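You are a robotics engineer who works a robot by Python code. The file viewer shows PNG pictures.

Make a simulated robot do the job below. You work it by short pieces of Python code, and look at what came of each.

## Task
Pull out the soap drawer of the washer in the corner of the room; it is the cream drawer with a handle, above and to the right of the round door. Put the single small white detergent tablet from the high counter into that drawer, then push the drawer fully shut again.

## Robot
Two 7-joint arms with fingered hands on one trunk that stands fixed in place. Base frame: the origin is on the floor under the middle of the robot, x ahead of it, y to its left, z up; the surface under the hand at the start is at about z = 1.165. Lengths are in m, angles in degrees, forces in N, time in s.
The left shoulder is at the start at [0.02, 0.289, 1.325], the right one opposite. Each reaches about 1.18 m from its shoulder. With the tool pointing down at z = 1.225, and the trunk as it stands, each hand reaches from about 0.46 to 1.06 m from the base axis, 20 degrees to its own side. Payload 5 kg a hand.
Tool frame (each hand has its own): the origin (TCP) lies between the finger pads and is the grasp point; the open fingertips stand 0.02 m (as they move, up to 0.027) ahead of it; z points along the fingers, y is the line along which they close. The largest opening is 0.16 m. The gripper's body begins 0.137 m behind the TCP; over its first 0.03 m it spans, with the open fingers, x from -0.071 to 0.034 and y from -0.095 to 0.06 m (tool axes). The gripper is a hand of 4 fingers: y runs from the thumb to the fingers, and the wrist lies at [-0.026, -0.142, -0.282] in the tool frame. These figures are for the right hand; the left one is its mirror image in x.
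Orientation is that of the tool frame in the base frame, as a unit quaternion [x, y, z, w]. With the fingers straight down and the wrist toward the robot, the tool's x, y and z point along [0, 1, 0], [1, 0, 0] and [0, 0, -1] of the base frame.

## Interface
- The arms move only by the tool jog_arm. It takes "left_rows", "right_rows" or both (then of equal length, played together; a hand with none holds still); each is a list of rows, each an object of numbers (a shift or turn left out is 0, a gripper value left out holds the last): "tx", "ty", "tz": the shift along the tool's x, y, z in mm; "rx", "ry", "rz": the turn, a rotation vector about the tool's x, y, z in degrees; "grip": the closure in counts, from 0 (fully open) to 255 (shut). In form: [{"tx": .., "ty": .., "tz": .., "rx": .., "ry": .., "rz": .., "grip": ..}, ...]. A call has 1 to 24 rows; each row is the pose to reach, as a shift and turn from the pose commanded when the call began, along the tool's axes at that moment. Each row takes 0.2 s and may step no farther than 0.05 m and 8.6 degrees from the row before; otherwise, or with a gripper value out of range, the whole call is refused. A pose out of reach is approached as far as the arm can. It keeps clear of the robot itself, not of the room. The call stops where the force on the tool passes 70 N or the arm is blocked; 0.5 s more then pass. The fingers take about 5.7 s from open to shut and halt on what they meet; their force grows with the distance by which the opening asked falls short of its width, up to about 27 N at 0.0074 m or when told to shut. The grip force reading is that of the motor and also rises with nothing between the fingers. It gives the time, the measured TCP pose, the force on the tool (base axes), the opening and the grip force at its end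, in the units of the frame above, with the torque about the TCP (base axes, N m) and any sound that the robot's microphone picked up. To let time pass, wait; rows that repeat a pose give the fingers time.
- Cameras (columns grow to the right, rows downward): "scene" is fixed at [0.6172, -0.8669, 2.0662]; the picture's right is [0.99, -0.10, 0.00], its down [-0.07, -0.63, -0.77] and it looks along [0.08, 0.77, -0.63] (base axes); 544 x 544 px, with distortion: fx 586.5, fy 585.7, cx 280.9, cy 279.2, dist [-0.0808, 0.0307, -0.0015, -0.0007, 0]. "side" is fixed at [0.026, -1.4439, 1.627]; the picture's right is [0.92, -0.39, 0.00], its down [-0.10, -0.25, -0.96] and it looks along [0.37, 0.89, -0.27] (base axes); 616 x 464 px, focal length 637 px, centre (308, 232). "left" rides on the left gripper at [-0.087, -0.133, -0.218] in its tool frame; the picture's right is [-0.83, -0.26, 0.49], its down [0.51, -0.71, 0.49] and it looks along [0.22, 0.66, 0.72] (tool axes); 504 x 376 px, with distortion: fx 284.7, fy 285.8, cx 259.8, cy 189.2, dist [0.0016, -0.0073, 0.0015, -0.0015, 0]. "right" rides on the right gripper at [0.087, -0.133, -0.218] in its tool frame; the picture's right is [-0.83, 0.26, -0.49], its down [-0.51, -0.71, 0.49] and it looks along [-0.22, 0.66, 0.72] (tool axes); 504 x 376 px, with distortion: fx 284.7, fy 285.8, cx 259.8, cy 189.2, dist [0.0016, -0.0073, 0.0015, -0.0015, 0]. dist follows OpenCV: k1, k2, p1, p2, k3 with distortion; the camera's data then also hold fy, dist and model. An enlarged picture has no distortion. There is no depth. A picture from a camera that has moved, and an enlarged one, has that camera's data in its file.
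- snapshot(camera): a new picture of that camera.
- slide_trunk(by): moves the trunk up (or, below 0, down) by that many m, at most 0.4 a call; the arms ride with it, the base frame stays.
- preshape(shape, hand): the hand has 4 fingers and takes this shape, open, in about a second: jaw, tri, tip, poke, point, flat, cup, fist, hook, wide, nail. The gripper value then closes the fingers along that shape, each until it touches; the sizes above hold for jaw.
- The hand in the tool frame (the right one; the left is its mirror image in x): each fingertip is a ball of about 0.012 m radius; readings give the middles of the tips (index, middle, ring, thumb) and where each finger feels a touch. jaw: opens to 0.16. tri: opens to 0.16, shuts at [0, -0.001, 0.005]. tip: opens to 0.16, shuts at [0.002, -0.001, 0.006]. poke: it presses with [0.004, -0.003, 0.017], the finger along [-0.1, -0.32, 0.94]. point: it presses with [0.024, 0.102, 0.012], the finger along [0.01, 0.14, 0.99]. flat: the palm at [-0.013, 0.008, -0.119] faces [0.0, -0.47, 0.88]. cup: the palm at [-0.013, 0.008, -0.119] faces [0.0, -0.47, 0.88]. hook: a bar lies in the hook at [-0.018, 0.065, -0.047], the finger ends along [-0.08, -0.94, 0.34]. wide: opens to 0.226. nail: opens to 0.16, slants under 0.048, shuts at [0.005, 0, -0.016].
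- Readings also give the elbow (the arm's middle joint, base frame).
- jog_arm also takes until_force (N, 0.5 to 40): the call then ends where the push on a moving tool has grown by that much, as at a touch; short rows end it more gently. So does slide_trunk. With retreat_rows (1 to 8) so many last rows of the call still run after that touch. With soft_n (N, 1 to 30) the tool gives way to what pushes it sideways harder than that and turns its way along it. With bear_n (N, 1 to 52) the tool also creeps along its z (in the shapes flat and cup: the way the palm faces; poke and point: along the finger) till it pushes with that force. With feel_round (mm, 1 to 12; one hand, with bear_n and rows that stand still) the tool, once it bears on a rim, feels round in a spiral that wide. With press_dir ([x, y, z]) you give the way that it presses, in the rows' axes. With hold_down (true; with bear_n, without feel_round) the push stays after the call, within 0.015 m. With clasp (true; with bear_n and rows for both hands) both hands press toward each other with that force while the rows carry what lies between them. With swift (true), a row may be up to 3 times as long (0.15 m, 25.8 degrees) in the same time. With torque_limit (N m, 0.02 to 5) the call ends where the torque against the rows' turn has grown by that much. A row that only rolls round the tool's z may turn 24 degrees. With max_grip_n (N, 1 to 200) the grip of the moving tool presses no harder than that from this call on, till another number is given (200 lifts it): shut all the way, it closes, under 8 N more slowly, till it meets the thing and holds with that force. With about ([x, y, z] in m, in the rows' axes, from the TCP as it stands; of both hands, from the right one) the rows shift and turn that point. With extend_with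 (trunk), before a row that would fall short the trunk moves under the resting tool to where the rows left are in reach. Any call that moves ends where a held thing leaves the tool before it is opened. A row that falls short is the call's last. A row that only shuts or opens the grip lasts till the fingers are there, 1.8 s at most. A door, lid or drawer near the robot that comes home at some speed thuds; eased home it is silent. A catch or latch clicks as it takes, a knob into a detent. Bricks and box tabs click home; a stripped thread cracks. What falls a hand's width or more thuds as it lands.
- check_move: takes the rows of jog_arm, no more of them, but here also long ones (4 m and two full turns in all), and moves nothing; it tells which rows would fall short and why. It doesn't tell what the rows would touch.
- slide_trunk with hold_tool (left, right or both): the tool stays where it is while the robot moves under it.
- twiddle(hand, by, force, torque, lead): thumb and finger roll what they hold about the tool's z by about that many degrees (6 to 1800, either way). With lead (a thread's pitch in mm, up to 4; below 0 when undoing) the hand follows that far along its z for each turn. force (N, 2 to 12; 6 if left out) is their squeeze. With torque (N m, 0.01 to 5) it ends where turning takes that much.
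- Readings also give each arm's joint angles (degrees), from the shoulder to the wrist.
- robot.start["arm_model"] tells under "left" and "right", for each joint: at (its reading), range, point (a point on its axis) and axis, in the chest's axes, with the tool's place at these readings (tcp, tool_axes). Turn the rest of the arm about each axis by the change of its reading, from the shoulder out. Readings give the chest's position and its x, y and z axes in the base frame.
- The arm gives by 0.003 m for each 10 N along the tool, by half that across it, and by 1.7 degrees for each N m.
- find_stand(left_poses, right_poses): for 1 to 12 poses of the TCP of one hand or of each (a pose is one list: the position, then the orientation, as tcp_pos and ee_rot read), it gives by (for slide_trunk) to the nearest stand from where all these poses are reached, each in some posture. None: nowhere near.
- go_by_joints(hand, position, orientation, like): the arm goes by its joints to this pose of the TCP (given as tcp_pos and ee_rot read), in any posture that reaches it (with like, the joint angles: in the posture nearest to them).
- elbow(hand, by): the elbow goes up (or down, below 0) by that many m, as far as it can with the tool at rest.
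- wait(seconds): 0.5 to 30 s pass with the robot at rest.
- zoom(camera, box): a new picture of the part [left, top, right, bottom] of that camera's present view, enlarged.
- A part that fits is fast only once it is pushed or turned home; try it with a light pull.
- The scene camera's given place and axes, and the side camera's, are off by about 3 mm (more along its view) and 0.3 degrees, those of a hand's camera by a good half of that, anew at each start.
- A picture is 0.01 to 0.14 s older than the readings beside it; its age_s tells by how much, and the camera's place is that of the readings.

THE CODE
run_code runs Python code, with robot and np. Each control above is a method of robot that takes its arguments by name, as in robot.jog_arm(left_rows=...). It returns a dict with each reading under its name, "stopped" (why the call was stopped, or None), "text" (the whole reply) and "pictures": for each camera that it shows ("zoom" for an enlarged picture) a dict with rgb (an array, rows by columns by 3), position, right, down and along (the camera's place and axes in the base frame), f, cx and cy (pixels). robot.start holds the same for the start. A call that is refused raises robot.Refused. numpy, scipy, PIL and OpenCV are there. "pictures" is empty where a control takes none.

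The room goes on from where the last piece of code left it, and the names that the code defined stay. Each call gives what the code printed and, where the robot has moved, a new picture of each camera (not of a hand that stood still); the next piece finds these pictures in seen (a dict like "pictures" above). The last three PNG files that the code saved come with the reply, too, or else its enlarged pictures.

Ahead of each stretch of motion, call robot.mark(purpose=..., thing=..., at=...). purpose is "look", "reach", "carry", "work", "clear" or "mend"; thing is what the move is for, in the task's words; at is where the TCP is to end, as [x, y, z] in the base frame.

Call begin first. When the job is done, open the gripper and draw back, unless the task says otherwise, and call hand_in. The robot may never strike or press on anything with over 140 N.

Request:
begin()

```text
The code runs in /workdir/runs/start0.
t: 0.0
left_tcp_pos: [0.6915, 0.4416, 1.3627]
left_ee_rot: [0.707, 0.707, -0.001, -0.001]
left_contact_force: [1.1, 0.3, -0.2]
left_wrist_torque: [0.01, 0.03, 0.01]
left_gripper_width: 0.1595
left_finger_force: 0.1
left_shape: jaw
left_fingertips: [[-0.0111, 0.0913, 0.0053], [0.019, 0.0913, 0.0056], [0.0485, 0.0925, 0.0001], [0.0005, -0.0933, 0.0027]]
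left_joint angles: [146.3, -21.7, -55.9, 94.0, -107.7, 63.2, 117.3]
left_elbow: [0.275, 0.1507, 1.6685]
right_tcp_pos: [0.7469, -0.2381, 1.3872]
right_ee_rot: [0.707, 0.707, 0.0, 0.0]
right_contact_force: [0.6, 0.3, -0.2]
right_wrist_torque: [0.05, 0.01, 0.05]
right_gripper_width: 0.1595
right_finger_force: 0.1
right_shape: jaw
right_fingertips: [[0.0107, 0.0912, 0.0055], [-0.0191, 0.0919, 0.0061], [-0.0483, 0.0926, 0.0001], [-0.0003, -0.0932, 0.0034]]
right_joint angles: [163.0, -5.5, -3.1, 87.3, 9.2, -38.7, -4.6]
right_elbow: [0.1847, -0.2506, 1.7398]
trunk travel left (down, up): [-0.327, 0.363]
chest position: [0.0104, 0.001, 1.3252]
chest axes: [[1.0, 0.0, -0.0073], [0.0, 1.0, -0.0005], [0.0073, 0.0005, 1.0]]
at 0 s; pictures: scene, right, left, side
```

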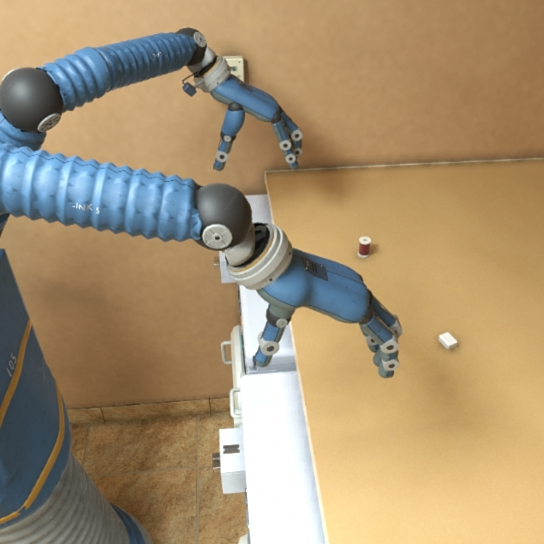

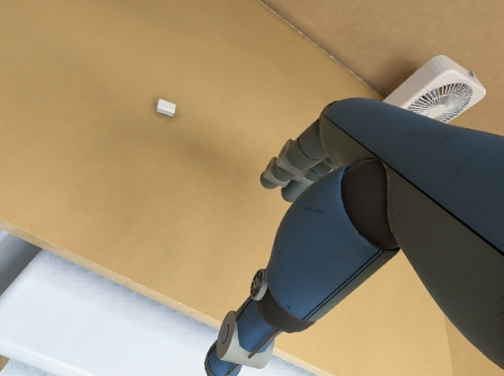

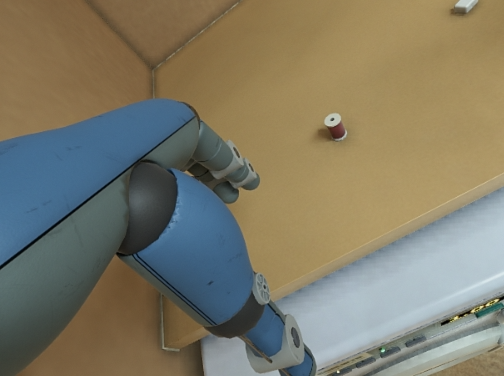

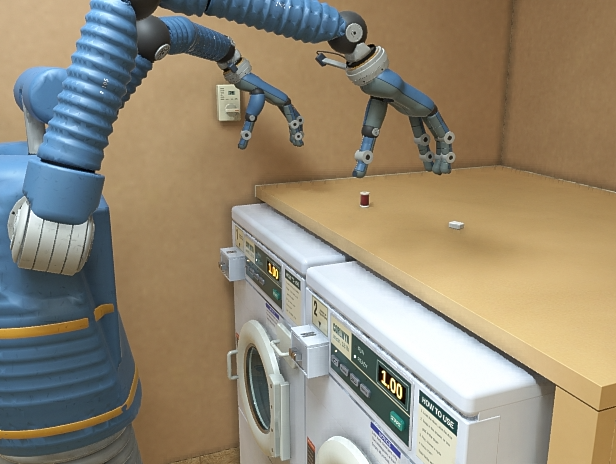

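```python
print(robot.start.keys())
print(robot.start['arm_model'])
from PIL import Image
def sv(p,n): Image.fromarray(np.asarray(p['rgb']).astype('uint8')).save(n)
a=robot.zoom(camera='side',box=[200,200,400,464]); sv(a['pictures']['zoom'],'a.png')
print({k:v for k,v in a['pictures']['zoom'].items() if k!='rgb'}, a['pictures']['zoom']['rgb'].shape)
b=robot.zoom(camera='scene',box=[180,300,330,520]); sv(b['pictures']['zoom'],'b.png')
c=robot.zoom(camera='left',box=[280,250,504,376]); sv(c['pictures']['zoom'],'c.png')
```

```text
dict_keys(['stopped', 'text', 't', 'left_tcp_pos', 'left_ee_rot', 'left_contact_force', 'left_wrist_torque', 'left_gripper_width', 'left_finger_force', 'left_shape', 'left_fingertips', 'left_joint angles', 'left_elbow', 'right_tcp_pos', 'right_ee_rot', 'right_contact_force', 'right_wrist_torque', 'right_gripper_width', 'right_finger_force', 'right_shape', 'right_fingertips', 'right_joint angles', 'right_elbow', 'trunk travel left (down, up)', 'chest position', 'chest axes', 'pictures', 'arm_model'])
{'left': {'at': [146.35, -21.7, -55.91, 94.03, -107.69, 63.23, 117.26], 'range': [[-66.0, 170.0], [-23.0, 147.0], [-147.0, 147.0], [2.0, 144.0], [-164.0, 164.0], [-115.0, 115.0], [-172.0, 172.0]], 'point': [[0.0103, 0.2076, 0.0011], [0.0103, 0.2884, 0.0012], [0.0786, 0.2388, 0.1054], [0.2601, 0.1496, 0.3469], [0.3584, 0.2435, 0.3597], [0.5266, 0.4663, 0.3302], [0.5603, 0.4663, 0.2867]], 'axis': [[0.0, -1.0, -0.0005], [-0.8365, -0.0003, 0.548], [-0.5092, 0.3701, -0.777], [-0.5792, 0.5205, 0.6275], [-0.5992, -0.7936, 0.1052], [-0.7026, 0.4583, -0.5444], [-0.6126, -0.0002, 0.7904]], 'slides': [False, False, False, False, False, False, False], 'tcp': [0.6729, 0.44, 0.0502], 'tool_axes': [[0.0, 1.0, 0.0003], [0.9999, -0.0001, 0.0135], [0.0135, 0.0003, -0.9999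]]}, 'right': {'at': [163.01, -5.46, -3.13, 87.28, 9.2, -38.74, -4.59], 'range': [[-66.0, 170.0], [-23.0, 147.0], [-147.0, 147.0], [2.0, 144.0], [-164.0, 164.0], [-115.0, 115.0], [-172.0, 172.0]], 'point': [[0.0103, -0.2089, 0.0009], [0.0103, -0.2897, 0.0009], [0.0484, -0.277, 0.1289], [0.1705, -0.2493, 0.4179], [0.307, -0.2525, 0.4204], [0.5795, -0.2664, 0.3547], [0.6132, -0.2663, 0.3112]], 'axis': [[0.0, -1.0, -0.0005], [0.9585, 0.0001, -0.2852], [0.2839, 0.0946, 0.9542], [0.0252, 0.994, -0.1061], [0.9709, -0.0496, -0.2342], [-0.0629, -0.9968, -0.0498], [0.6127, 0.0008, -0.7903]], 'slides': [False, False, False, False, False, False, False], 'tcp': [0.7258, -0.2397, 0.0747], 'tool_axes': [[-0.0003, 1.0, 0.0008], [0.9999, 0.0002, 0.0137], [0.0137, 0.0009, -0.9999]]}}
{'position': array([ 0.026 , -1.4439,  1.627 ]), 'right': array([ 0.9214, -0.3885,  0.    ]), 'down': array([-0.1045, -0.2479, -0.9631]), 'along': array([ 0.3742,  0.8875, -0.269 ]), 'f': 1120.3, 'cx': 322.1, 'cy': 56.2, 'age_s': 0.092} (464, 616, 3)
at 0 s; pictures: a.png, b.png, c.png
```

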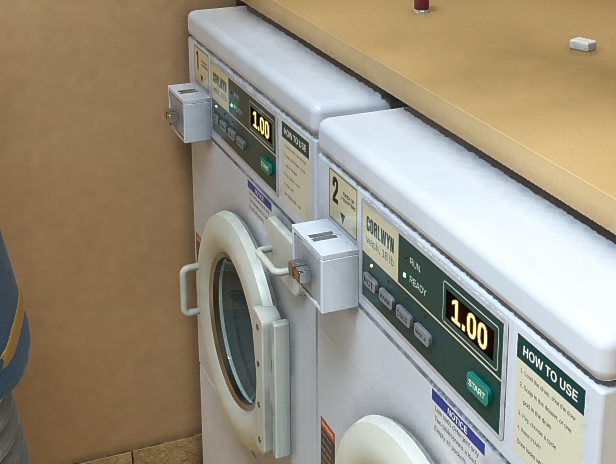

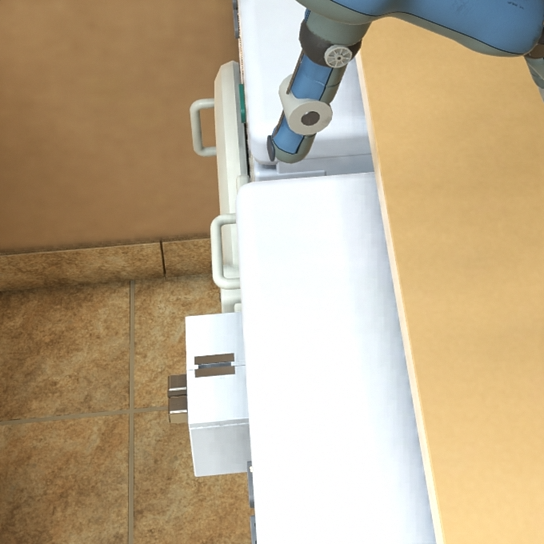

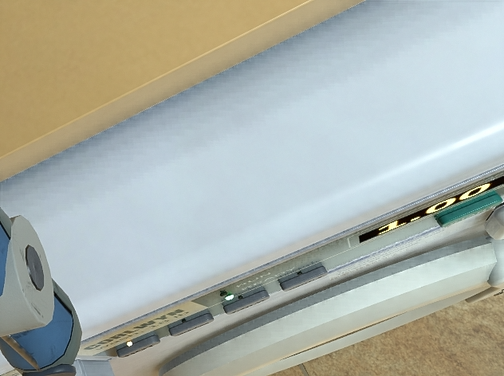

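```python
import cv2
from scipy.spatial.transform import Rotation as R
Z={}
def zm(name,cam,box,scale=1):
    p=robot.zoom(camera=cam,box=box)['pictures']['zoom']; Z[name]=p
    im=Image.fromarray(np.asarray(p['rgb']).astype('uint8'))
    im.save(name+'.png'); return p
zm('s1','side',[260,305,340,365]); zm('c1','scene',[200,365,290,455])
```

```text
at 0 s; pictures: s1.png, c1.png
```

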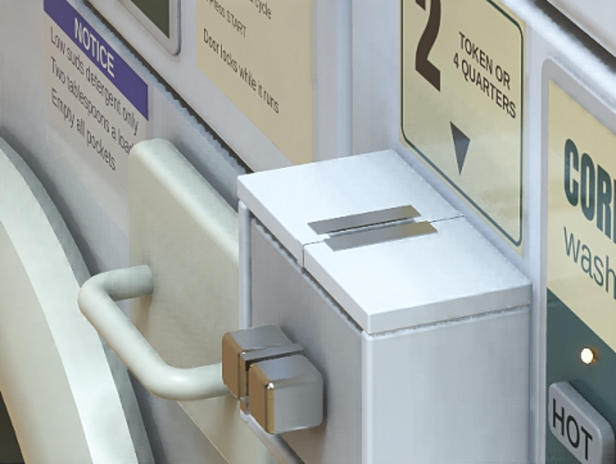

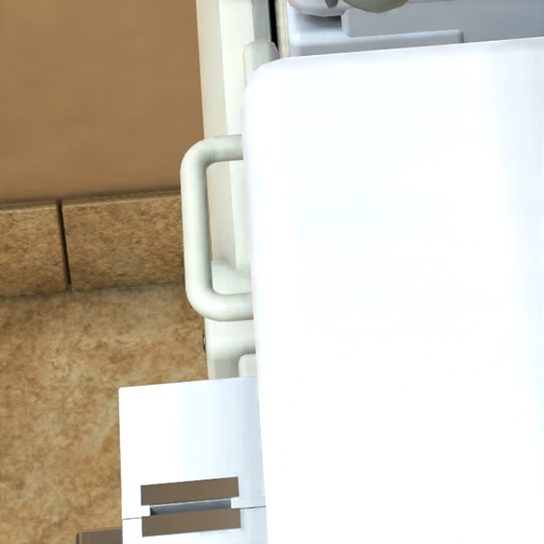

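```python
np.set_printoptions(precision=4,suppress=True)
def ray(p,u,v):
    f=p['f']; fy=p.get('fy',f)
    if p.get('dist') is not None:
        K=np.array([[f,0,p['cx']],[0,fy,p['cy']],[0,0,1.]])
        x,y=cv2.undistortPoints(np.array([[[u,v]]],float),K,np.array(p['dist'],float))[0,0]
    else: x,y=(u-p['cx'])/f,(v-p['cy'])/fy
    d=x*np.array(p['right'])+y*np.array(p['down'])+np.array(p['along'])
    return np.array(p['position'],float),d/np.linalg.norm(d)
def tri(*obs):
    A=np.zeros((3,3));b=np.zeros(3);rs=[ray(*o) for o in obs]
    for o,d in rs:
        M=np.eye(3)-np.outer(d,d);A+=M;b+=M@o
    X=np.linalg.solve(A,b)
    return X,[round(float(np.linalg.norm(np.cross(X-o,d))),4) for o,d in rs]
def onplane(p,u,v,ax,val):
    o,d=ray(p,u,v); return o+d*(val-o[ax])/d[ax]
def proj(p,X):
    X=np.atleast_2d(X)-np.array(p['position'])
    c=np.stack([X@np.array(p['right']),X@np.array(p['down']),X@np.array(p['along'])],1)
    f=p['f']; fy=p.get('fy',f)
    K=np.array([[f,0,p['cx']],[0,fy,p['cy']],[0,0,1.]])
    d=np.array(p['dist'],float) if p.get('dist') is not None else np.zeros(5)
    return cv2.projectPoints(c,np.zeros(3),np.zeros(3),K,d)[0][:,0]
s1,c1=Z['s1'],Z['c1']
print('far bend',tri((s1,92,295),(c1,197,158)))
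print('near bend',tri((s1,165,382),(c1,203,302)))
print('coin far front top',tri((s1,238,177),(c1,119,388)))
print('coin slot',tri((s1,308,222),(c1,141,485)),tri((s1,412,205),(c1,238,477)))
zm('s2','side',[436,210,476,240]); zm('c2','scene',[428,321,468,361]); zm('r2','right',[142,90,190,126])
```

```text
far bend (array([0.5942, 0.1839, 0.8078]), [0.0029, 0.0029])
near bend (array([0.5934, 0.1014, 0.8091]), [0.0026, 0.0026])
coin far front top (array([ 0.5633, -0.0517,  0.9593]), [0.0028, 0.0028])
coin slot (array([ 0.5702, -0.0965,  0.9608]), [0.0024, 0.0024]) (array([ 0.6063, -0.0967,  0.9605]), [0.0026, 0.0026])
at 0 s; pictures: s2.png, c2.png, r2.png
```

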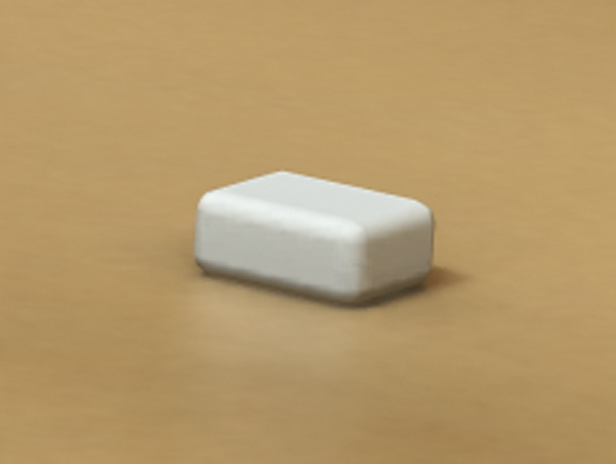

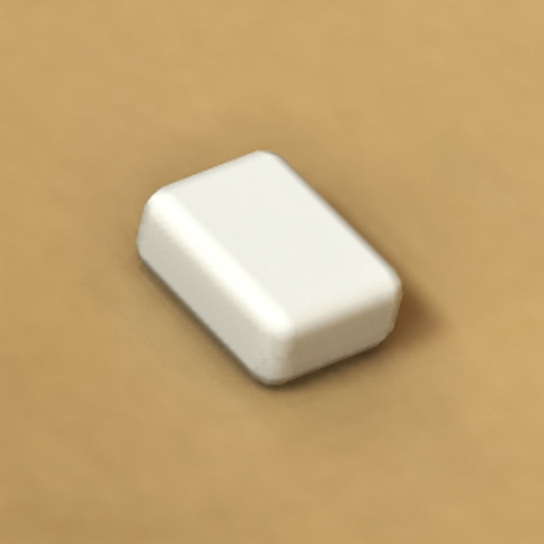

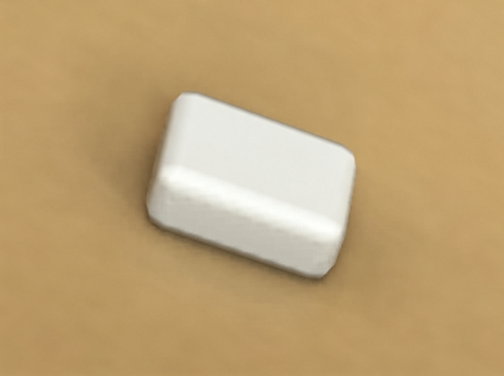

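```python
s2,c2,r2=Z['s2'],Z['c2'],Z['r2']
cs={'A':((148,197),(198,199),(160,178)),'B':((265,146),(283,169),(180,90)),'C':((406,283),(437,205),(358,148)),'D':((287,340),(362,236),(340,240))}
T={}
for k,(c,s,r) in cs.items():
    T[k]=tri((c2,*c),(s2,*s),(r2,*r))[0]
    print(k,tri((c2,*c),(s2,*s),(r2,*r)),'cs',tri((c2,*c),(s2,*s))[0],'cr',tri((c2,*c),(r2,*r))[0],'sr',tri((s2,*s),(r2,*r))[0])
print('centre',sum(T.values())/4)
for a,b in ['AB','BC','DC','AD']:
    d=T[b]-T[a];print(a,b,np.linalg.norm(d),np.degrees(np.arctan2(d[1],d[0])))
print('bottom D',tri((c2,274,388),(s2,360,308),(r2,325,281)))
S=robot.start['pictures']
print({k:v for k,v in S['scene'].items() if k!='rgb'})
print('counter far front corner',tri((S['scene'],265,172),(S['side'],256,186)))
print('spool',tri((S['scene'],365,240),(S['side'],364,193),(S['left'],332,120)))
zm('s3','side',[200,160,380,295]); zm('c3','scene',[190,150,330,290]); zm('s4','side',[200,280,400,430])
```

```text
A (array([ 1.0483, -0.0191,  1.1768]), [0.0029, 0.0025, 0.0008]) cs [ 1.0496 -0.0169  1.1758] cr [ 1.0448 -0.0203  1.1806] sr [ 1.0501 -0.0194  1.1751]
B (array([ 1.0708, -0.0112,  1.178 ]), [0.0035, 0.0034, 0.0008]) cs [ 1.0717 -0.01    1.1778] cr [ 1.0665 -0.0124  1.1821] sr [ 1.0737 -0.0112  1.176 ]
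C (array([ 1.0828, -0.043 ,  1.1781]), [0.0028, 0.0024, 0.0005]) cs [ 1.0839 -0.041   1.177 ] cr [ 1.0791 -0.0442  1.1821] sr [ 1.0851 -0.0431  1.1765]
D (array([ 1.0605, -0.0513,  1.1763]), [0.0026, 0.0024, 0.0007]) cs [ 1.0615 -0.05    1.1758] cr [ 1.0575 -0.052   1.1793] sr [ 1.0624 -0.0516  1.1748]
centre [ 1.0656 -0.0311  1.1773]
A B 0.023927413218911127 19.265232227837544
B C 0.03395801126422632 -69.3831268640212
D C 0.023823548778531607 20.555357346180312
A D 0.03449987867869029 -69.15885223178871
bottom D (array([ 1.0613, -0.0508,  1.1635]), [0.0034, 0.0028, 0.001])
{'position': array([ 0.6172, -0.8669,  2.0662]), 'right': array([ 0.9947, -0.1032,  0.    ]), 'down': array([-0.0655, -0.6314, -0.7727]), 'along': array([ 0.0797,  0.7685, -0.6348]), 'f': 586.5, 'cx': 280.9, 'cy': 279.2, 'fy': 585.7, 'dist': array([-0.0808,  0.0307, -0.0015, -0.0007,  0.    ]), 'model': 'radial', 'age_s': 0.117}
counter far front corner (array([0.7393, 0.7503, 1.1632]), [0.0053, 0.0053])
spool (array([0.9497, 0.2959, 1.2096]), [0.0039, 0.0034, 0.0014])
at 0 s; pictures: s3.png, c3.png, s4.png
```

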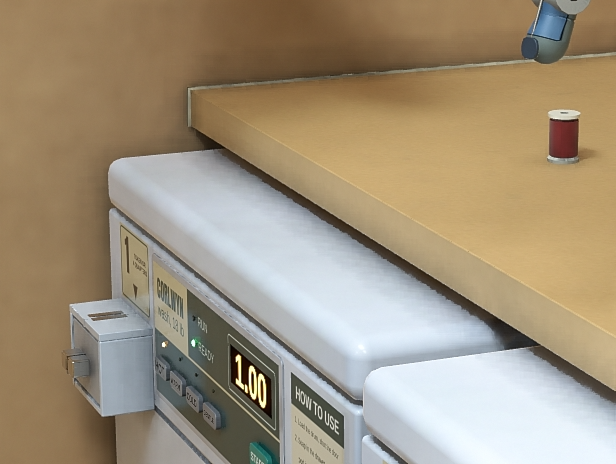

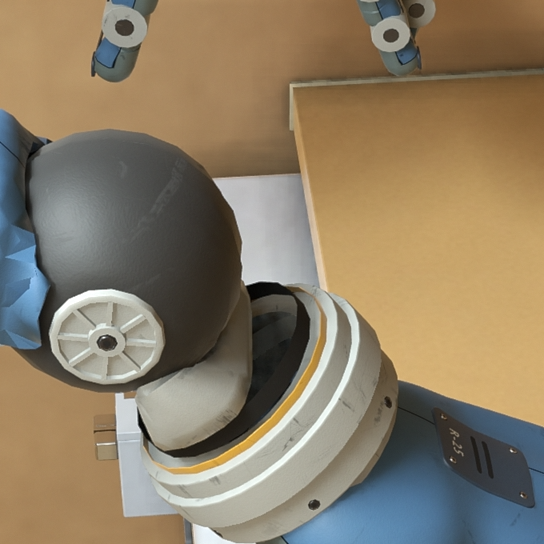

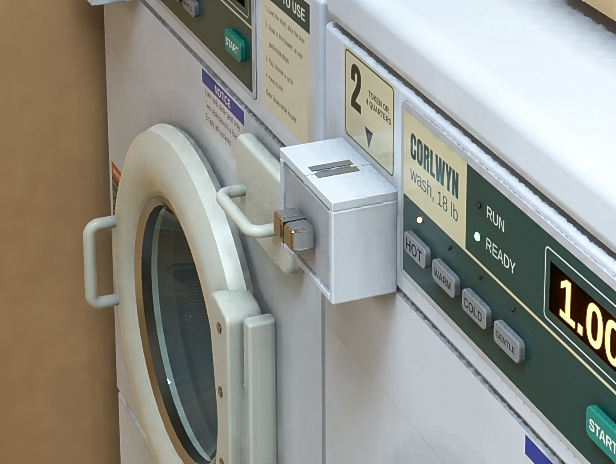

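```python
s3,c3,s4=Z['s3'],Z['c3'],Z['s4']
print('counter corner',tri((s3,192,89),(c3,293,86)))
print('w1 top under counter',onplane(s3,112,163,1,0.70))
print('drawer front top far',tri((s1,140,143),(c1,250,45)),tri((s1,165,139),(c1,275,42)))
for nm,uv in dict(topfar=(238,135),botnear=(287,274),legroot=(245,190)).items(): print(nm,onplane(s4,*uv,0,0.622))
for nm,uv in dict(hingetop=(245,320),hingeplate=(215,293),doortop=(150,125)).items(): print(nm,onplane(s4,*uv,0,0.61))
print('start btn',onplane(s4,234,45,0,0.63))
for nm,uv in dict(nf_top=(332,203),nb_top=(396,192),nf_bot=(332,303),nb_bot=(396,291)).items(): print(nm,onplane(s4,*uv,1,-0.153))
sc=S['scene']
print('coin box top in scene',[onplane(sc,u,v,2,0.96) for u,v in [(219,429),(221,473),(244,471)]])
print('counter edge',[onplane(sc,u,v,2,1.165) for u,v in [(265,172),(299,375),(327,543)]])
print('w2 front edge',[onplane(sc,u,v,2,1.09) for u,v in [(241,378),(249,540)]])
print('w1 front edge',[onplane(sc,u,v,2,1.09) for u,v in [(239,290),(245,370)]])
for uv in [(182,200),(207,200),(186,280),(211,280),(235,137),(235,160),(240,293),(240,320)]: print(uv,onplane(c1,*uv,2,0.8085))
zm('s5','side',[260,250,340,330]); zm('c5','scene',[205,300,305,400])
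```

```text
counter corner (array([0.7402, 0.7505, 1.1639]), [0.0048, 0.0048])
w1 top under counter [0.6386 0.7    1.1001]
drawer front top far (array([0.6222, 0.2058, 0.8572]), [0.0033, 0.0033]) (array([0.6335, 0.2077, 0.856 ]), [0.003, 0.003])
topfar [0.622  0.2044 0.856 ]
botnear [0.622  0.0775 0.7694]
legroot [0.622  0.1868 0.8058]
hingetop [0.61   0.1588 0.6835]
hingeplate [0.61   0.2458 0.6693]
doortop [0.61   0.4514 0.7696]
start btn [0.63   0.2344 0.9367]
nf_top [ 0.5698 -0.153   0.9527]
nb_top [ 0.6247 -0.153   0.9519]
nf_bot [ 0.5698 -0.153   0.8662]
nb_bot [ 0.6255 -0.153   0.8651]
coin box top in scene [array([ 0.5604, -0.0486,  0.96  ]), array([ 0.5618, -0.1636,  0.96  ]), array([ 0.6109, -0.1636,  0.96  ])]
counter edge [array([0.7355, 0.7543, 1.165 ]), array([ 0.7352, -0.0839,  1.165 ]), array([ 0.7351, -0.4383,  1.165 ])]
w2 front edge [array([ 0.6182, -0.0143,  1.09  ]), array([ 0.6124, -0.3832,  1.09  ])]
w1 front edge [array([0.6283, 0.2825, 1.09  ]), array([0.6282, 0.0081, 1.09  ])]
(182, 200) [0.5842 0.1619 0.8085]
(207, 200) [0.5956 0.1608 0.8085]
(186, 280) [0.5844 0.1167 0.8085]
(211, 280) [0.5955 0.1155 0.8085]
(235, 137) [0.61   0.1963 0.8085]
(235, 160) [0.6094 0.1827 0.8085]
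(240, 293) [0.608  0.1071 0.8085]
(240, 320) [0.6073 0.0924 0.8085]
at 0 s; pictures: s5.png, c5.png
```

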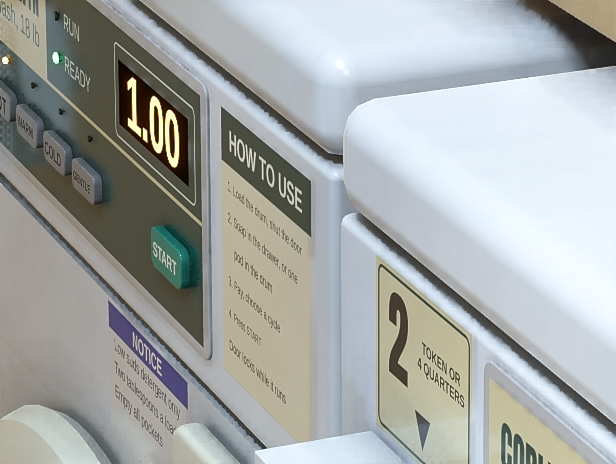

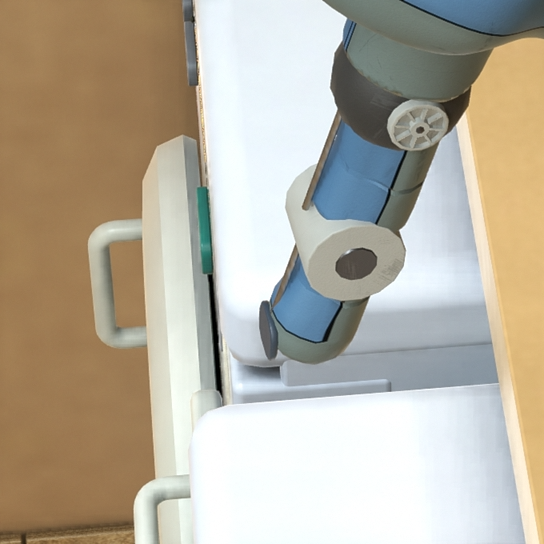

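```python
from scipy.optimize import least_squares
AM=robot.start['arm_model']
last=robot.start
def chest(r=None):
    r=r or last
    return np.array(r['chest position']),np.array(r['chest axes']).T
def fk(h,q,dz=0,full=False):
    m=AM[h]; Rm=np.eye(3); t=np.zeros(3); pts=[]
    for i in range(7):
        a=np.array(m['axis'][i]);a=a/np.linalg.norm(a);p=np.array(m['point'][i])
        pts.append(Rm@p+t)
        Ri=cv2.Rodrigues(a*np.radians(q[i]-m['at'][i]))[0]
        t=Rm@(p-Ri@p)+t; Rm=Rm@Ri
    c,C=chest(); c=c+[0,0,dz]
    P=C@(Rm@np.array(m['tcp'])+t)+c; O=C@Rm@np.array(m['tool_axes']).T
    if full: return P,O,np.array([C@p+c for p in pts])
    return P,O
for h in ['left','right']:
    print(fk(h,last[h+'_joint angles'],full=True))
for e in [2,10,20,30,40,60,120,144]:
    q=list(last['right_joint angles']);q[3]=e;pts=fk('right',q,full=True)[2];print(e,np.linalg.norm(pts[5]-pts[1]))
print('trunk',onplane(S['side'],141,385,1,0.0),onplane(S['side'],118,310,1,0.0),onplane(S['side'],136,460,1,0.0),onplane(S['scene'],70,430,1,0.0),onplane(S['scene'],8,255,1,0.0))
def ori(yaw,ty=0,tx=0):
    y=np.array([np.cos(np.radians(yaw)),np.sin(np.radians(yaw)),0]);z=np.array([0,0,-1.]);x=np.cross(y,z)
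    return np.stack([x,y,z],1)@R.from_euler('x',tx,degrees=True).as_matrix()@R.from_euler('y',ty,degrees=True).as_matrix()
tab=np.array([1.0656,-0.0311,1.177])
for h,sx,sh in [('right',1,np.array([0.02,-0.289,1.325])),('left',-1,np.array([0.02,0.289,1.325]))]:
    for yaw in [20,5,35,-70,-55,110,95]:
        out=[]
        for ty in [-60,-50,-40,-30,0,30,40,50,60]:
            O=ori(yaw,ty); w=tab+O@np.array([-0.026*sx,-0.142,-0.288]); out.append(np.linalg.norm(w-sh))
        print(h,yaw,np.round(out,3))
```

```text
(array([0.684 , 0.441 , 1.3698]), array([[-0.0004,  1.    ,  0.0056],
       [ 1.    ,  0.0003,  0.0001],
       [ 0.0001,  0.0056, -1.    ]]), array([[0.0207, 0.2086, 1.3261],
       [0.0207, 0.2894, 1.3262],
       [0.0899, 0.2399, 1.4298],
       [0.2733, 0.1508, 1.6699],
       [0.3718, 0.2446, 1.6819],
       [0.5398, 0.4673, 1.651 ],
       [0.5732, 0.4673, 1.6072]]))
(array([ 0.7368, -0.2382,  1.3944]), array([[-0.0011,  1.    ,  0.0065],
       [ 1.    ,  0.001 , -0.0003],
       [-0.0004,  0.0065, -1.    ]]), array([[ 0.0207, -0.2079,  1.3261],
       [ 0.0207, -0.2887,  1.3262],
       [ 0.0598, -0.2758,  1.4539],
       [ 0.184 , -0.2478,  1.7419],
       [ 0.3205, -0.2509,  1.7434],
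       [ 0.5925, -0.2647,  1.6755],
       [ 0.6259, -0.2646,  1.6318]]))
2 0.8610518186305929
10 0.8627476592785576
20 0.8589670332864745
30 0.8486597003982022
40 0.8319044961093857
60 0.7796117026709932
120 0.49093172310653344
144 0.3332930208139441
trunk [0.1933 0.     0.8502] [0.1547 0.     1.0529] [0.1669 0.     0.6467] [0.2106 0.     0.9339] [0.2188 0.     1.4469]
right 20 [0.937 0.935 0.934 0.936 0.95  0.975 0.984 0.994 1.003]
right 5 [1.006 0.995 0.984 0.973 0.943 0.926 0.925 0.925 0.928]
right 35 [0.876 0.884 0.895 0.91  0.967 1.029 1.048 1.066 1.081]
right -70 [1.308 1.276 1.239 1.198 1.054 0.909 0.868 0.834 0.809]
right -55 [1.265 1.235 1.199 1.158 1.019 0.878 0.838 0.806 0.782]
right 110 [0.873 0.906 0.946 0.99  1.135 1.267 1.303 1.333 1.358]
right 95 [0.828 0.862 0.904 0.95  1.099 1.234 1.271 1.302 1.327]
left 20 [0.832 0.844 0.862 0.886 0.977 1.075 1.105 1.132 1.156]
left 5 [0.885 0.889 0.897 0.909 0.963 1.027 1.048 1.068 1.085]
left 35 [0.801 0.82  0.846 0.879 1.    1.123 1.16  1.192 1.22 ]
left -70 [1.248 1.225 1.197 1.164 1.046 0.919 0.881 0.847 0.82 ]
left -55 [1.181 1.161 1.137 1.109 1.013 0.914 0.885 0.861 0.842]
left 110 [1.007 1.022 1.044 1.071 1.174 1.282 1.314 1.343 1.368]
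left 95 [0.933 0.953 0.981 1.015 1.14  1.267 1.305 1.338 1.367]
at 0 s; pictures: none, as the robot has not moved
```

```python
OFF={h:np.array(last[h+'_tcp_pos'])-fk(h,last[h+'_joint angles'])[0] for h in ['left','right']}
def ik(h,P,O,q0,dz=0,w=0.0002):
    rg=np.array(AM[h]['range']); q0=np.clip(np.array(q0,float),rg[:,0]+.6,rg[:,1]-.6)
    def f(q):
        p,o=fk(h,q,dz); return np.r_[(p+OFF[h]-P)*10,cv2.Rodrigues(o.T@O)[0].ravel()*3,(q-q0)*w]
    s=least_squares(f,q0,bounds=(rg[:,0]+.5,rg[:,1]-.5),x_scale=30,max_nfev=60)
    return s.x,np.linalg.norm(s.fun[:3])/10,np.degrees(np.linalg.norm(s.fun[3:6])/3)
def quat(O): return R.from_matrix(O).as_quat()
def pose(h,r=None):
    r=r or last
    return np.array(r[h+'_tcp_pos']),R.from_quat(r[h+'_ee_rot']).as_matrix()
def row(P0,O0,P,O,g=None):
    t=O0.T@(np.array(P)-P0)*1000; r=R.from_matrix(O0.T@O).as_rotvec(degrees=True)
    d=dict(zip(['tx','ty','tz','rx','ry','rz'],[round(float(v),2) for v in np.r_[t,r]]))
    if g is not None: d['grip']=int(round(g))
    return d
for yaw,ty in [(-70,45),(-70,50),(-70,55),(-80,45),(-62,50)]:
    O=ori(yaw,ty); print(yaw,ty,ik('left',tab,O,last['left_joint angles']))
    print(robot.check_move(left_rows=[row(*pose('left'),tab+[-.05,0,.08],O),row(*pose('left'),tab,O)])['text'])
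def under(p,yaw=0):
    p=np.radians(p); y=np.array([-np.sin(p),0,-np.cos(p)]); z=np.array([np.cos(p),0,-np.sin(p)])
    return R.from_euler('z',yaw,degrees=True).as_matrix()@np.stack([np.cross(y,z),y,z],1)
rng=np.random.default_rng(0)
for x in [0.59,0.44]:
    for q0 in [[90,30,-60,100,0,-40,-120],[90,30,60,100,0,-40,-120],[30,10,60,100,90,-60,0],[90,30,60,100,0,-40,120],last['right_joint angles']]:
        q,e,er=ik('right',np.array([x,0.143,0.808]),under(35),q0); print(x,q.round(0),round(e,4),round(er,1),fk('right',q,full=True)[2][[3,5]].round(2).tolist())
```

```text
-70 45 (array([ 103.4334,  -22.5   ,  -35.0127,   19.8023, -116.821 ,   34.9884,
         91.5462]), np.float64(8.27164524463915e-06), np.float64(0.0009689048259157879))
left hand would fall short: row 2 (row 2: the arm is stretched; short by 0.006 m and 0.0 degrees; the last pose is in reach with the trunk moved by 0.05 m; with extend_with the robot looks for a place from which the rows are in reach)
left fingertips at the last pose, as now bent (base frame): [[1.093, -0.119, 1.169], [1.114, -0.113, 1.189], [1.129, -0.108, 1.214], [1.036, 0.056, 1.178]]
-70 50 (array([ 110.6486,  -22.5   ,  -14.618 ,   33.6549, -126.5475,   22.3735,
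         80.3809]), np.float64(6.3476735545292006e-06), np.float64(0.0013843644154372054))
every row is in reach
left fingertips at the last pose, as now bent (base frame): [[1.094, -0.119, 1.169], [1.113, -0.113, 1.191], [1.126, -0.109, 1.217], [1.036, 0.056, 1.178]]
-70 55 (array([ 113.7723,  -22.5   ,   -8.2419,   41.4221, -118.8423,   13.5743,
         64.9738]), np.float64(9.607708717700311e-06), np.float64(0.004365057354144937))
every row is in reach
left fingertips at the last pose, as now bent (base frame): [[1.095, -0.118, 1.168], [1.112, -0.113, 1.192], [1.123, -0.11, 1.22], [1.036, 0.056, 1.178]]
-80 45 (array([  98.6033,  -17.4124,  -43.5513,    9.5664, -102.5103,   43.3264,
         81.2081]), np.float64(0.0010198520416034307), np.float64(0.15628321253900734))
left hand would fall short: row 2 (row 2: the arm is stretched; short by 0.018 m and 0.0 degrees; no clear posture reaches the last pose from here; it does with the tool turned by [5.0, -30.0, 0.0] degrees about the base axes; with extend_with the robot looks for a place from which the rows are in reach)
left fingertips at the last pose, as now bent (base frame): [[1.077, -0.123, 1.169], [1.099, -0.12, 1.189], [1.115, -0.118, 1.214], [1.052, 0.06, 1.178]]
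-62 50 (array([ 109.9197,  -22.5   ,   -7.2749,   30.8481, -163.5   ,   19.3855,
        114.7585]), np.float64(0.00016949220945522528), np.float64(0.06348648987771148))
every row is in reach
left fingertips at the last pose, as now bent (base frame): [[1.106, -0.114, 1.169], [1.124, -0.106, 1.191], [1.137, -0.1, 1.217], [1.024, 0.051, 1.178]]
0.59 [106. -22.  41.  90. -93. -42. -65.] 0.0 0.0 [[0.42, -0.1, 1.41], [0.43, 0.17, 1.09]]
0.59 [106. -22.  41.  90. -93. -42. -65.] 0.0 0.0 [[0.42, -0.1, 1.41], [0.43, 0.17, 1.09]]
0.59 [  17.  -21.  137.   90.  163. -103. -139.] 0.0 0.0 [[0.16, -0.11, 0.94], [0.43, 0.17, 1.09]]
0.59 [ 96. -14.  52.  90.  76.  55. 112.] 0.0 0.0 [[0.45, -0.15, 1.35], [0.43, 0.17, 1.09]]
0.59 [106. -22.  41.  90. -93. -42. -65.] 0.0 0.0 [[0.42, -0.1, 1.41], [0.43, 0.17, 1.09]]
0.44 [ 118.  -22.   35.  121.   25.   28. -171.] 0.0469 19.9 [[0.39, -0.1, 1.49], [0.31, 0.02, 1.11]]
0.44 [ 100.  -22.   52.  106. -109.  -59.  -45.] 0.0 0.0 [[0.42, -0.1, 1.38], [0.28, 0.17, 1.09]]
0.44 [   8.  -14.  120.  106.  163. -112. -127.] 0.0 0.0 [[0.1, -0.15, 0.91], [0.28, 0.17, 1.09]]
0.44 [101. -22.  51. 106.  72.  57. 136.] 0.0 0.0 [[0.42, -0.09, 1.38], [0.28, 0.17, 1.09]]
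0.44 [ 101.  -22.   51.  106. -108.  -57.  -44.] 0.0 0.0 [[0.42, -0.09, 1.38], [0.28, 0.17, 1.09]]
at 0 s; pictures: scene, side
```

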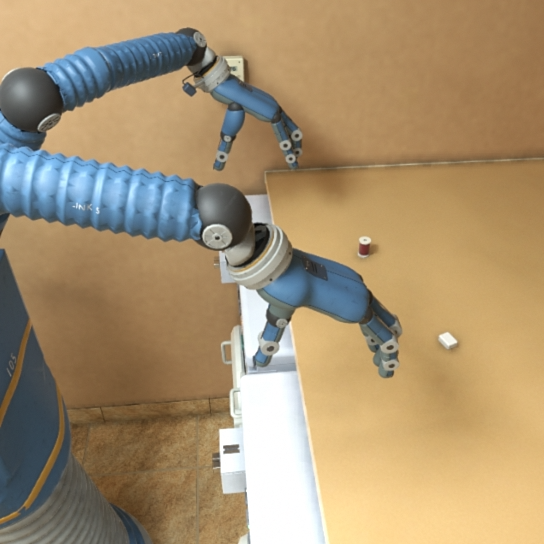

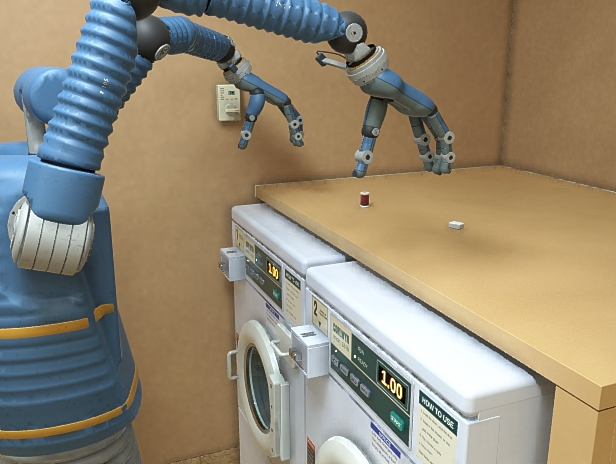

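```python
from scipy.interpolate import CubicSpline, PchipInterpolator
from scipy.spatial.transform import RotationSpline
def path(wps,n=None,vmax=0.045,wmax=8.2,ease=0.15):
    Ps=np.array([w[0] for w in wps],float); Rs=R.from_matrix(np.array([w[1] for w in wps]))
    d=[max(np.linalg.norm(Ps[i+1]-Ps[i])/vmax,np.degrees((Rs[i].inv()*Rs[i+1]).magnitude())/wmax,1e-3) for i in range(len(wps)-1)]
    s=np.r_[0,np.cumsum(d)]; cp=PchipInterpolator(s,Ps); cr=RotationSpline(s,Rs)
    u=np.linspace(0,s[-1],600); pp=cp(u); rr=cr(u)
    c=np.r_[0,np.cumsum(np.maximum(np.linalg.norm(np.diff(pp,axis=0),axis=1)/vmax,np.degrees((rr[:-1].inv()*rr[1:]).magnitude())/wmax))]
    if n is None: n=int(np.ceil(c[-1]/(1-ease)))
    t=np.linspace(0,1,1001); v=np.minimum(1,np.minimum(t,1-t)/max(ease,1e-6)); a=np.cumsum(v);a/=a[-1]
    uu=np.interp(np.interp(np.arange(1,n+1)/n,t,a)*c[-1],c,u)
    return [(cp(x),cr(x).as_matrix()) for x in uu]
def sim(h,ps,q=None,every=3):
    q=np.array(last[h+'_joint angles'] if q is None else q)
    for i,(P,O) in enumerate(ps):
        q,e,er=ik(h,P,O,q); pts=fk(h,q,full=True)[2]
        if i%every==0 or i==len(ps)-1: print(i,P.round(3),q.round(0),round(e,4),round(er,1),'elb',pts[3].round(2),'wr',pts[5].round(2))
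    return q
P0,O0=pose('left')
CMD={'left':(P0,O0)}
bar=np.array([0.592,0.143,0.808]); Ou=under(32)
print(np.allclose(Ou,ori(180,0,-58)),np.allclose(Ou,ori(180,0,58)))
sg=1 if np.allclose(Ou,ori(180,0,58)) else -1
W=[(P0,O0),(np.array([0.55,0.34,1.24]),ori(-75,0,sg*10)),(np.array([0.50,0.2,0.99]),ori(-150,0,sg*42)),(bar-0.06*Ou[:,2],Ou)]
ps=path(W); print(len(ps))
q=sim('left',ps)
q=sim('left',[(bar-[d,0,0],Ou) for d in [0,.05,.1,.13,.16,.18]],q,1)
print(robot.check_move(left_rows=[row(P0,O0,*p) for p in ps[1::2]]+[row(P0,O0,bar-[d,0,0],Ou) for d in [0,.05,.1,.13,.16,.18]])['text'])
```

```text
False True
28
0 [0.689 0.44  1.362] [ 146.  -22.  -56.   94. -108.   64.  117.] 0.0 0.0 elb [0.27 0.15 1.67] wr [0.54 0.47 1.65]
3 [0.654 0.423 1.346] [ 149.  -20.  -54.   97. -108.   69.  102.] 0.0 0.0 elb [0.26 0.16 1.68] wr [0.52 0.48 1.64]
6 [0.603 0.392 1.31 ] [ 151.  -17.  -49.  100. -112.   77.   80.] 0.0 0.0 elb [0.25 0.18 1.69] wr [0.52 0.49 1.61]
9 [0.564 0.358 1.265] [ 151.  -17.  -43.  102. -118.   82.   61.] 0.0 0.0 elb [0.26 0.18 1.69] wr [0.53 0.46 1.57]
12 [0.539 0.321 1.212] [ 152.  -19.  -33.  105. -127.   78.   47.] 0.0 0.0 elb [0.25 0.16 1.69] wr [0.55 0.4  1.53]
15 [0.519 0.281 1.146] [ 155.  -20.  -17.  111. -137.   64.   36.] 0.0 0.0 elb [0.23 0.15 1.69] wr [0.54 0.3  1.47]
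18 [0.505 0.238 1.068] [ 156.  -21.   -0.  120. -145.   43.   29.] 0.0 0.0 elb [0.22 0.13 1.69] wr [0.5  0.2  1.39]
21 [0.5   0.195 0.98 ] [ 150.  -22.   13.  129. -151.   14.   23.] 0.0 0.0 elb [0.26 0.12 1.67] wr [0.43 0.13 1.29]
24 [0.526 0.157 0.881] [ 133.  -22.   16.  130. -156.  -16.   11.] 0.0 0.0 elb [0.34 0.11 1.58] wr [0.38 0.11 1.17]
27 [0.541 0.143 0.84 ] [ 124.  -21.   15.  128. -157.  -27.    3.] 0.0 0.0 elb [0.38 0.12 1.53] wr [0.37 0.12 1.12]
0 [0.592 0.143 0.808] [ 119.  -20.   12.  119. -157.  -23.   -0.] 0.0 0.0 elb [0.4  0.13 1.5 ] wr [0.42 0.12 1.09]
1 [0.542 0.143 0.808] [ 119.  -20.   14.  125. -156.  -30.    1.] 0.0 0.0 elb [0.4  0.13 1.5 ] wr [0.37 0.12 1.09]
2 [0.492 0.143 0.808] [ 118.  -21.   17.  131. -155.  -37.    2.] 0.0 0.0 elb [0.4  0.12 1.49] wr [0.32 0.12 1.09]
3 [0.462 0.143 0.808] [ 117.  -21.   19.  134. -154.  -41.    3.] 0.0 0.0 elb [0.4  0.12 1.48] wr [0.29 0.12 1.09]
4 [0.432 0.143 0.808] [ 115.  -22.   20.  137. -153.  -46.    4.] 0.0 0.0 elb [0.41 0.11 1.47] wr [0.26 0.12 1.09]
5 [0.412 0.143 0.808] [ 114.  -22.   22.  139. -152.  -49.    4.] 0.0 0.0 elb [0.41 0.11 1.46] wr [0.24 0.12 1.09]
left hand would fall short: row 14, 15 (row 14: joint 5, 7 at its end (1 is at the shoulder); short by 0.005 m and 71.0 degrees; another posture of the arm reaches the last pose; with extend_with the robot looks for a place from which the rows are in reach)
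left fingertips at the last pose, as now bent (base frame): [[0.37, 0.153, 0.729], [0.37, 0.123, 0.728], [0.364, 0.094, 0.73], [0.465, 0.142, 0.886]]
at 0 s; pictures: scene, side
```

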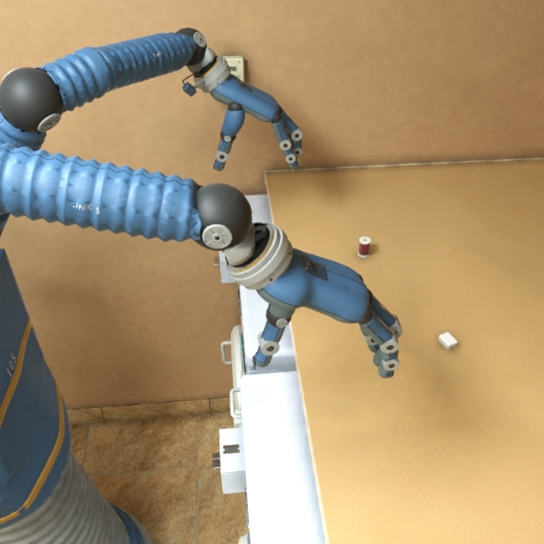

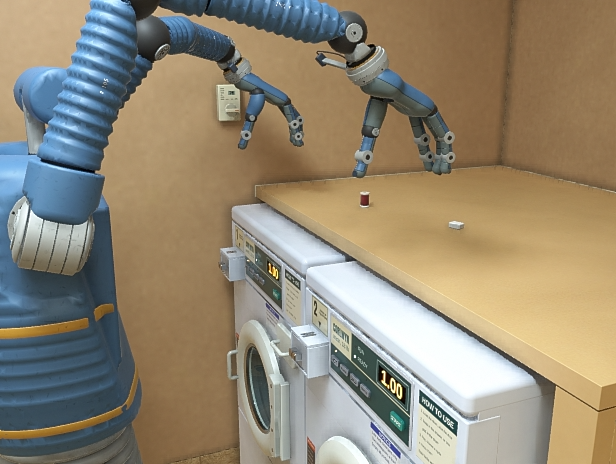

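```python
Ou2=ori(-178,0,58)
W=[(P0,O0),(np.array([0.55,0.34,1.24]),ori(-75,0,10)),(np.array([0.50,0.2,0.99]),ori(-150,0,42)),(bar-0.06*Ou[:,2],Ou2)]
ps=path(W); print(len(ps))
print(robot.check_move(left_rows=[row(P0,O0,*p) for p in ps[1::2]]+[row(P0,O0,bar-[d,0,0],Ou2) for d in [0,.05,.1,.13,.16,.18,.2,.22]])['text'])
# hand envelope
box=np.array([[x,y,z] for x in (-0.039,0.08) for y in (-0.107,0.117) for z in (-0.206,0.018)]+[[-0.11,-0.155,-0.218]])
for i,(P,O) in enumerate(ps):
    B=P+box@O.T; j=B[:,0].argmax(); print(i,B[j].round(3),'minx',B[:,0].min().round(3),'maxy',B[:,1].max().round(3),'minz',B[:,2].min().round(3))
```

```text
28
every row is in reach
left fingertips at the last pose, as now bent (base frame): [[0.329, 0.151, 0.729], [0.331, 0.121, 0.728], [0.326, 0.092, 0.73], [0.425, 0.144, 0.886]]
0 [0.808 0.518 1.567] minx 0.533 maxy 0.522 minz 1.343
1 [0.806 0.508 1.564] minx 0.522 maxy 0.524 minz 1.34
2 [0.802 0.491 1.558] minx 0.505 maxy 0.527 minz 1.333
3 [0.794 0.466 1.549] minx 0.482 maxy 0.529 minz 1.324
4 [0.783 0.435 1.537] minx 0.459 maxy 0.529 minz 1.312
5 [0.77  0.403 1.523] minx 0.44 maxy 0.527 minz 1.298
6 [0.756 0.37  1.508] minx 0.426 maxy 0.523 minz 1.284
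7 [0.739 0.337 1.491] minx 0.416 maxy 0.515 minz 1.268
8 [0.721 0.303 1.474] minx 0.41 maxy 0.505 minz 1.251
9 [0.701 0.268 1.455] minx 0.409 maxy 0.492 minz 1.233
10 [0.679 0.234 1.435] minx 0.411 maxy 0.476 minz 1.213
11 [0.656 0.2   1.413] minx 0.417 maxy 0.457 minz 1.193
12 [0.63  0.168 1.388] minx 0.422 maxy 0.436 minz 1.17
13 [0.619 0.412 1.206] minx 0.428 maxy 0.42 minz 1.145
14 [0.625 0.386 1.19 ] minx 0.433 maxy 0.409 minz 1.118
15 [0.629 0.358 1.172] minx 0.424 maxy 0.396 minz 1.09
16 [0.632 0.328 1.154] minx 0.396 maxy 0.38 minz 1.06
17 [0.632 0.297 1.134] minx 0.368 maxy 0.362 minz 1.028
18 [0.631 0.265 1.113] minx 0.342 maxy 0.342 minz 0.996
19 [0.629 0.233 1.091] minx 0.319 maxy 0.321 minz 0.962
20 [0.624 0.202 1.068] minx 0.299 maxy 0.298 minz 0.927
21 [0.618 0.171 1.044] minx 0.283 maxy 0.278 minz 0.892
22 [0.615 0.142 1.017] minx 0.277 maxy 0.268 minz 0.853
23 [0.615 0.114 0.986] minx 0.279 maxy 0.261 minz 0.811
24 [0.615 0.092 0.958] minx 0.288 maxy 0.255 minz 0.776
25 [0.616 0.077 0.938] minx 0.296 maxy 0.252 minz 0.751
26 [0.616 0.068 0.925] minx 0.301 maxy 0.25 minz 0.736
27 [0.616 0.066 0.921] minx 0.303 maxy 0.249 minz 0.731
at 0 s; pictures: scene, side
```

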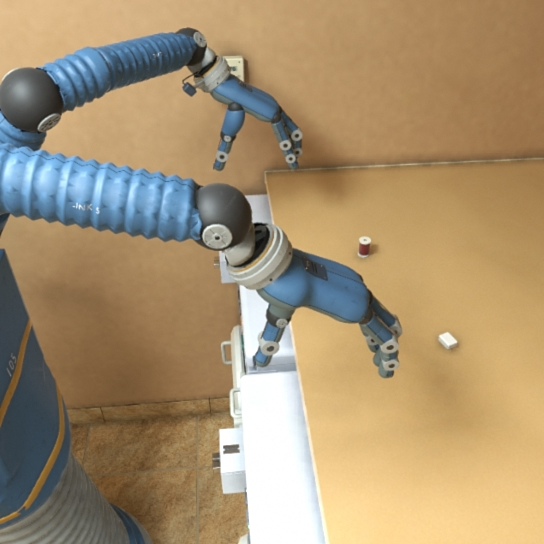

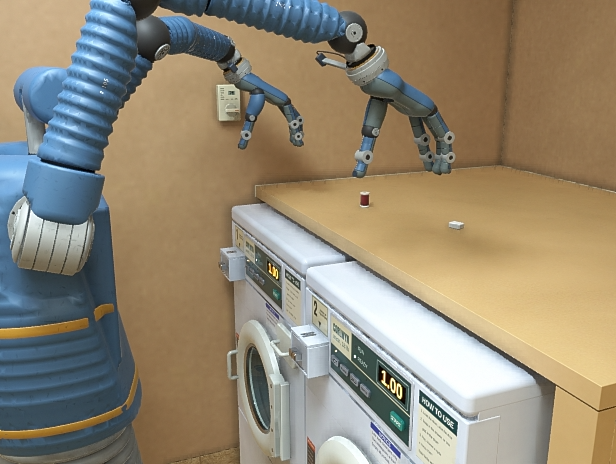

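```python
GR={'left':0,'right':0}
def show(r,h='left'):
    print('stopped',r['stopped'],'t',r['t'])
    for k in ['tcp_pos','ee_rot','contact_force','wrist_torque','gripper_width','finger_force','fingertips','joint angles','elbow']: print(' ',k,r.get(h+'_'+k))
    for k in r:
        if k not in robot.start and k!='pictures': print(' ',k,r[k])
    print(' ',r['text'].splitlines()[-1],'| chest',r['chest position'])
def go(ps,g=None,h='left',**kw):
    global last
    P0,O0=CMD[h]; n=len(ps)
    if g is None: gs=[None]*n
    elif np.isscalar(g): gs=[GR[h]+np.clip(g-GR[h],-9*(i+1),9*(i+1)) for i in range(n)]; gs[-1]=g
    else: gs=list(g)
    r=robot.jog_arm(**{h+'_rows':[row(P0,O0,P,O,x) for (P,O),x in zip(ps,gs)]},**kw)
    last=r
    if gs[-1] is not None: GR[h]=gs[-1]
    if r['stopped'] or 'soft_n' in kw or 'bear_n' in kw: CMD[h]=pose(h)
    else: CMD[h]=(np.array(ps[-1][0]),ps[-1][1])
    P,O=pose(h); show(r,h); print('  err mm',((P-ps[-1][0])*1000).round(1),'deg',R.from_matrix(O@ps[-1][1].T).as_rotvec(degrees=True).round(2))
    return r
W=[(P0,O0),(np.array([0.535,0.34,1.24]),ori(-75,0,10)),(np.array([0.475,0.19,0.97]),ori(-157,0,46))]
ps=path(W,n=24,ease=0.13)
print(max(np.degrees(R.from_matrix(a[1].T@b[1]).magnitude()) for a,b in zip(ps,ps[1:])),max(np.linalg.norm(a[0]-b[0]) for a,b in zip(ps,ps[1:])))
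t=robot.check_move(left_rows=[row(P0,O0,*p) for p in ps])['text'];print(t)
if t.startswith('every'):
    robot.mark(purpose='reach',thing='handle of the soap drawer',at=[0.589,0.143,0.81])
    r=go(ps,198)
```

```text
7.870251194054869 0.03142681190073455
every row is in reach
left fingertips at the last pose, as now bent (base frame): [[0.417, 0.176, 0.902], [0.429, 0.148, 0.901], [0.435, 0.119, 0.904], [0.537, 0.215, 1.036]]
stopped None t 6.0
  tcp_pos [0.475, 0.1884, 0.97]
  ee_rot [0.769, -0.505, 0.217, -0.327]
  contact_force [0.9, 0.1, 0.1]
  wrist_torque [-0.01, 0.01, 0.02]
  gripper_width 0.0364
  finger_force 0.0
  fingertips [[-0.0106, 0.0295, 0.0054], [0.0187, 0.0316, 0.0054], [0.0482, 0.0307, -0.0001], [0.0008, -0.0325, 0.0051]]
  joint angles [150.5, -22.2, 16.7, 134.2, -143.1, 5.2, 13.0]
  elbow [0.2535, 0.11, 1.6662]
  left joints allow a turn about the tool's z of [0.0, -40.0]
  chest axes: [[1.0, 0.0, -0.0062], [0.0, 1.0, 0.001], [0.0062, -0.001, 1.0]] | chest [0.0083, -0.0009, 1.3241]
  err mm [ 0.  -1.6  0. ] deg [-0.1  -0.27  0.33]
at 6 s; pictures: scene, left, side
```

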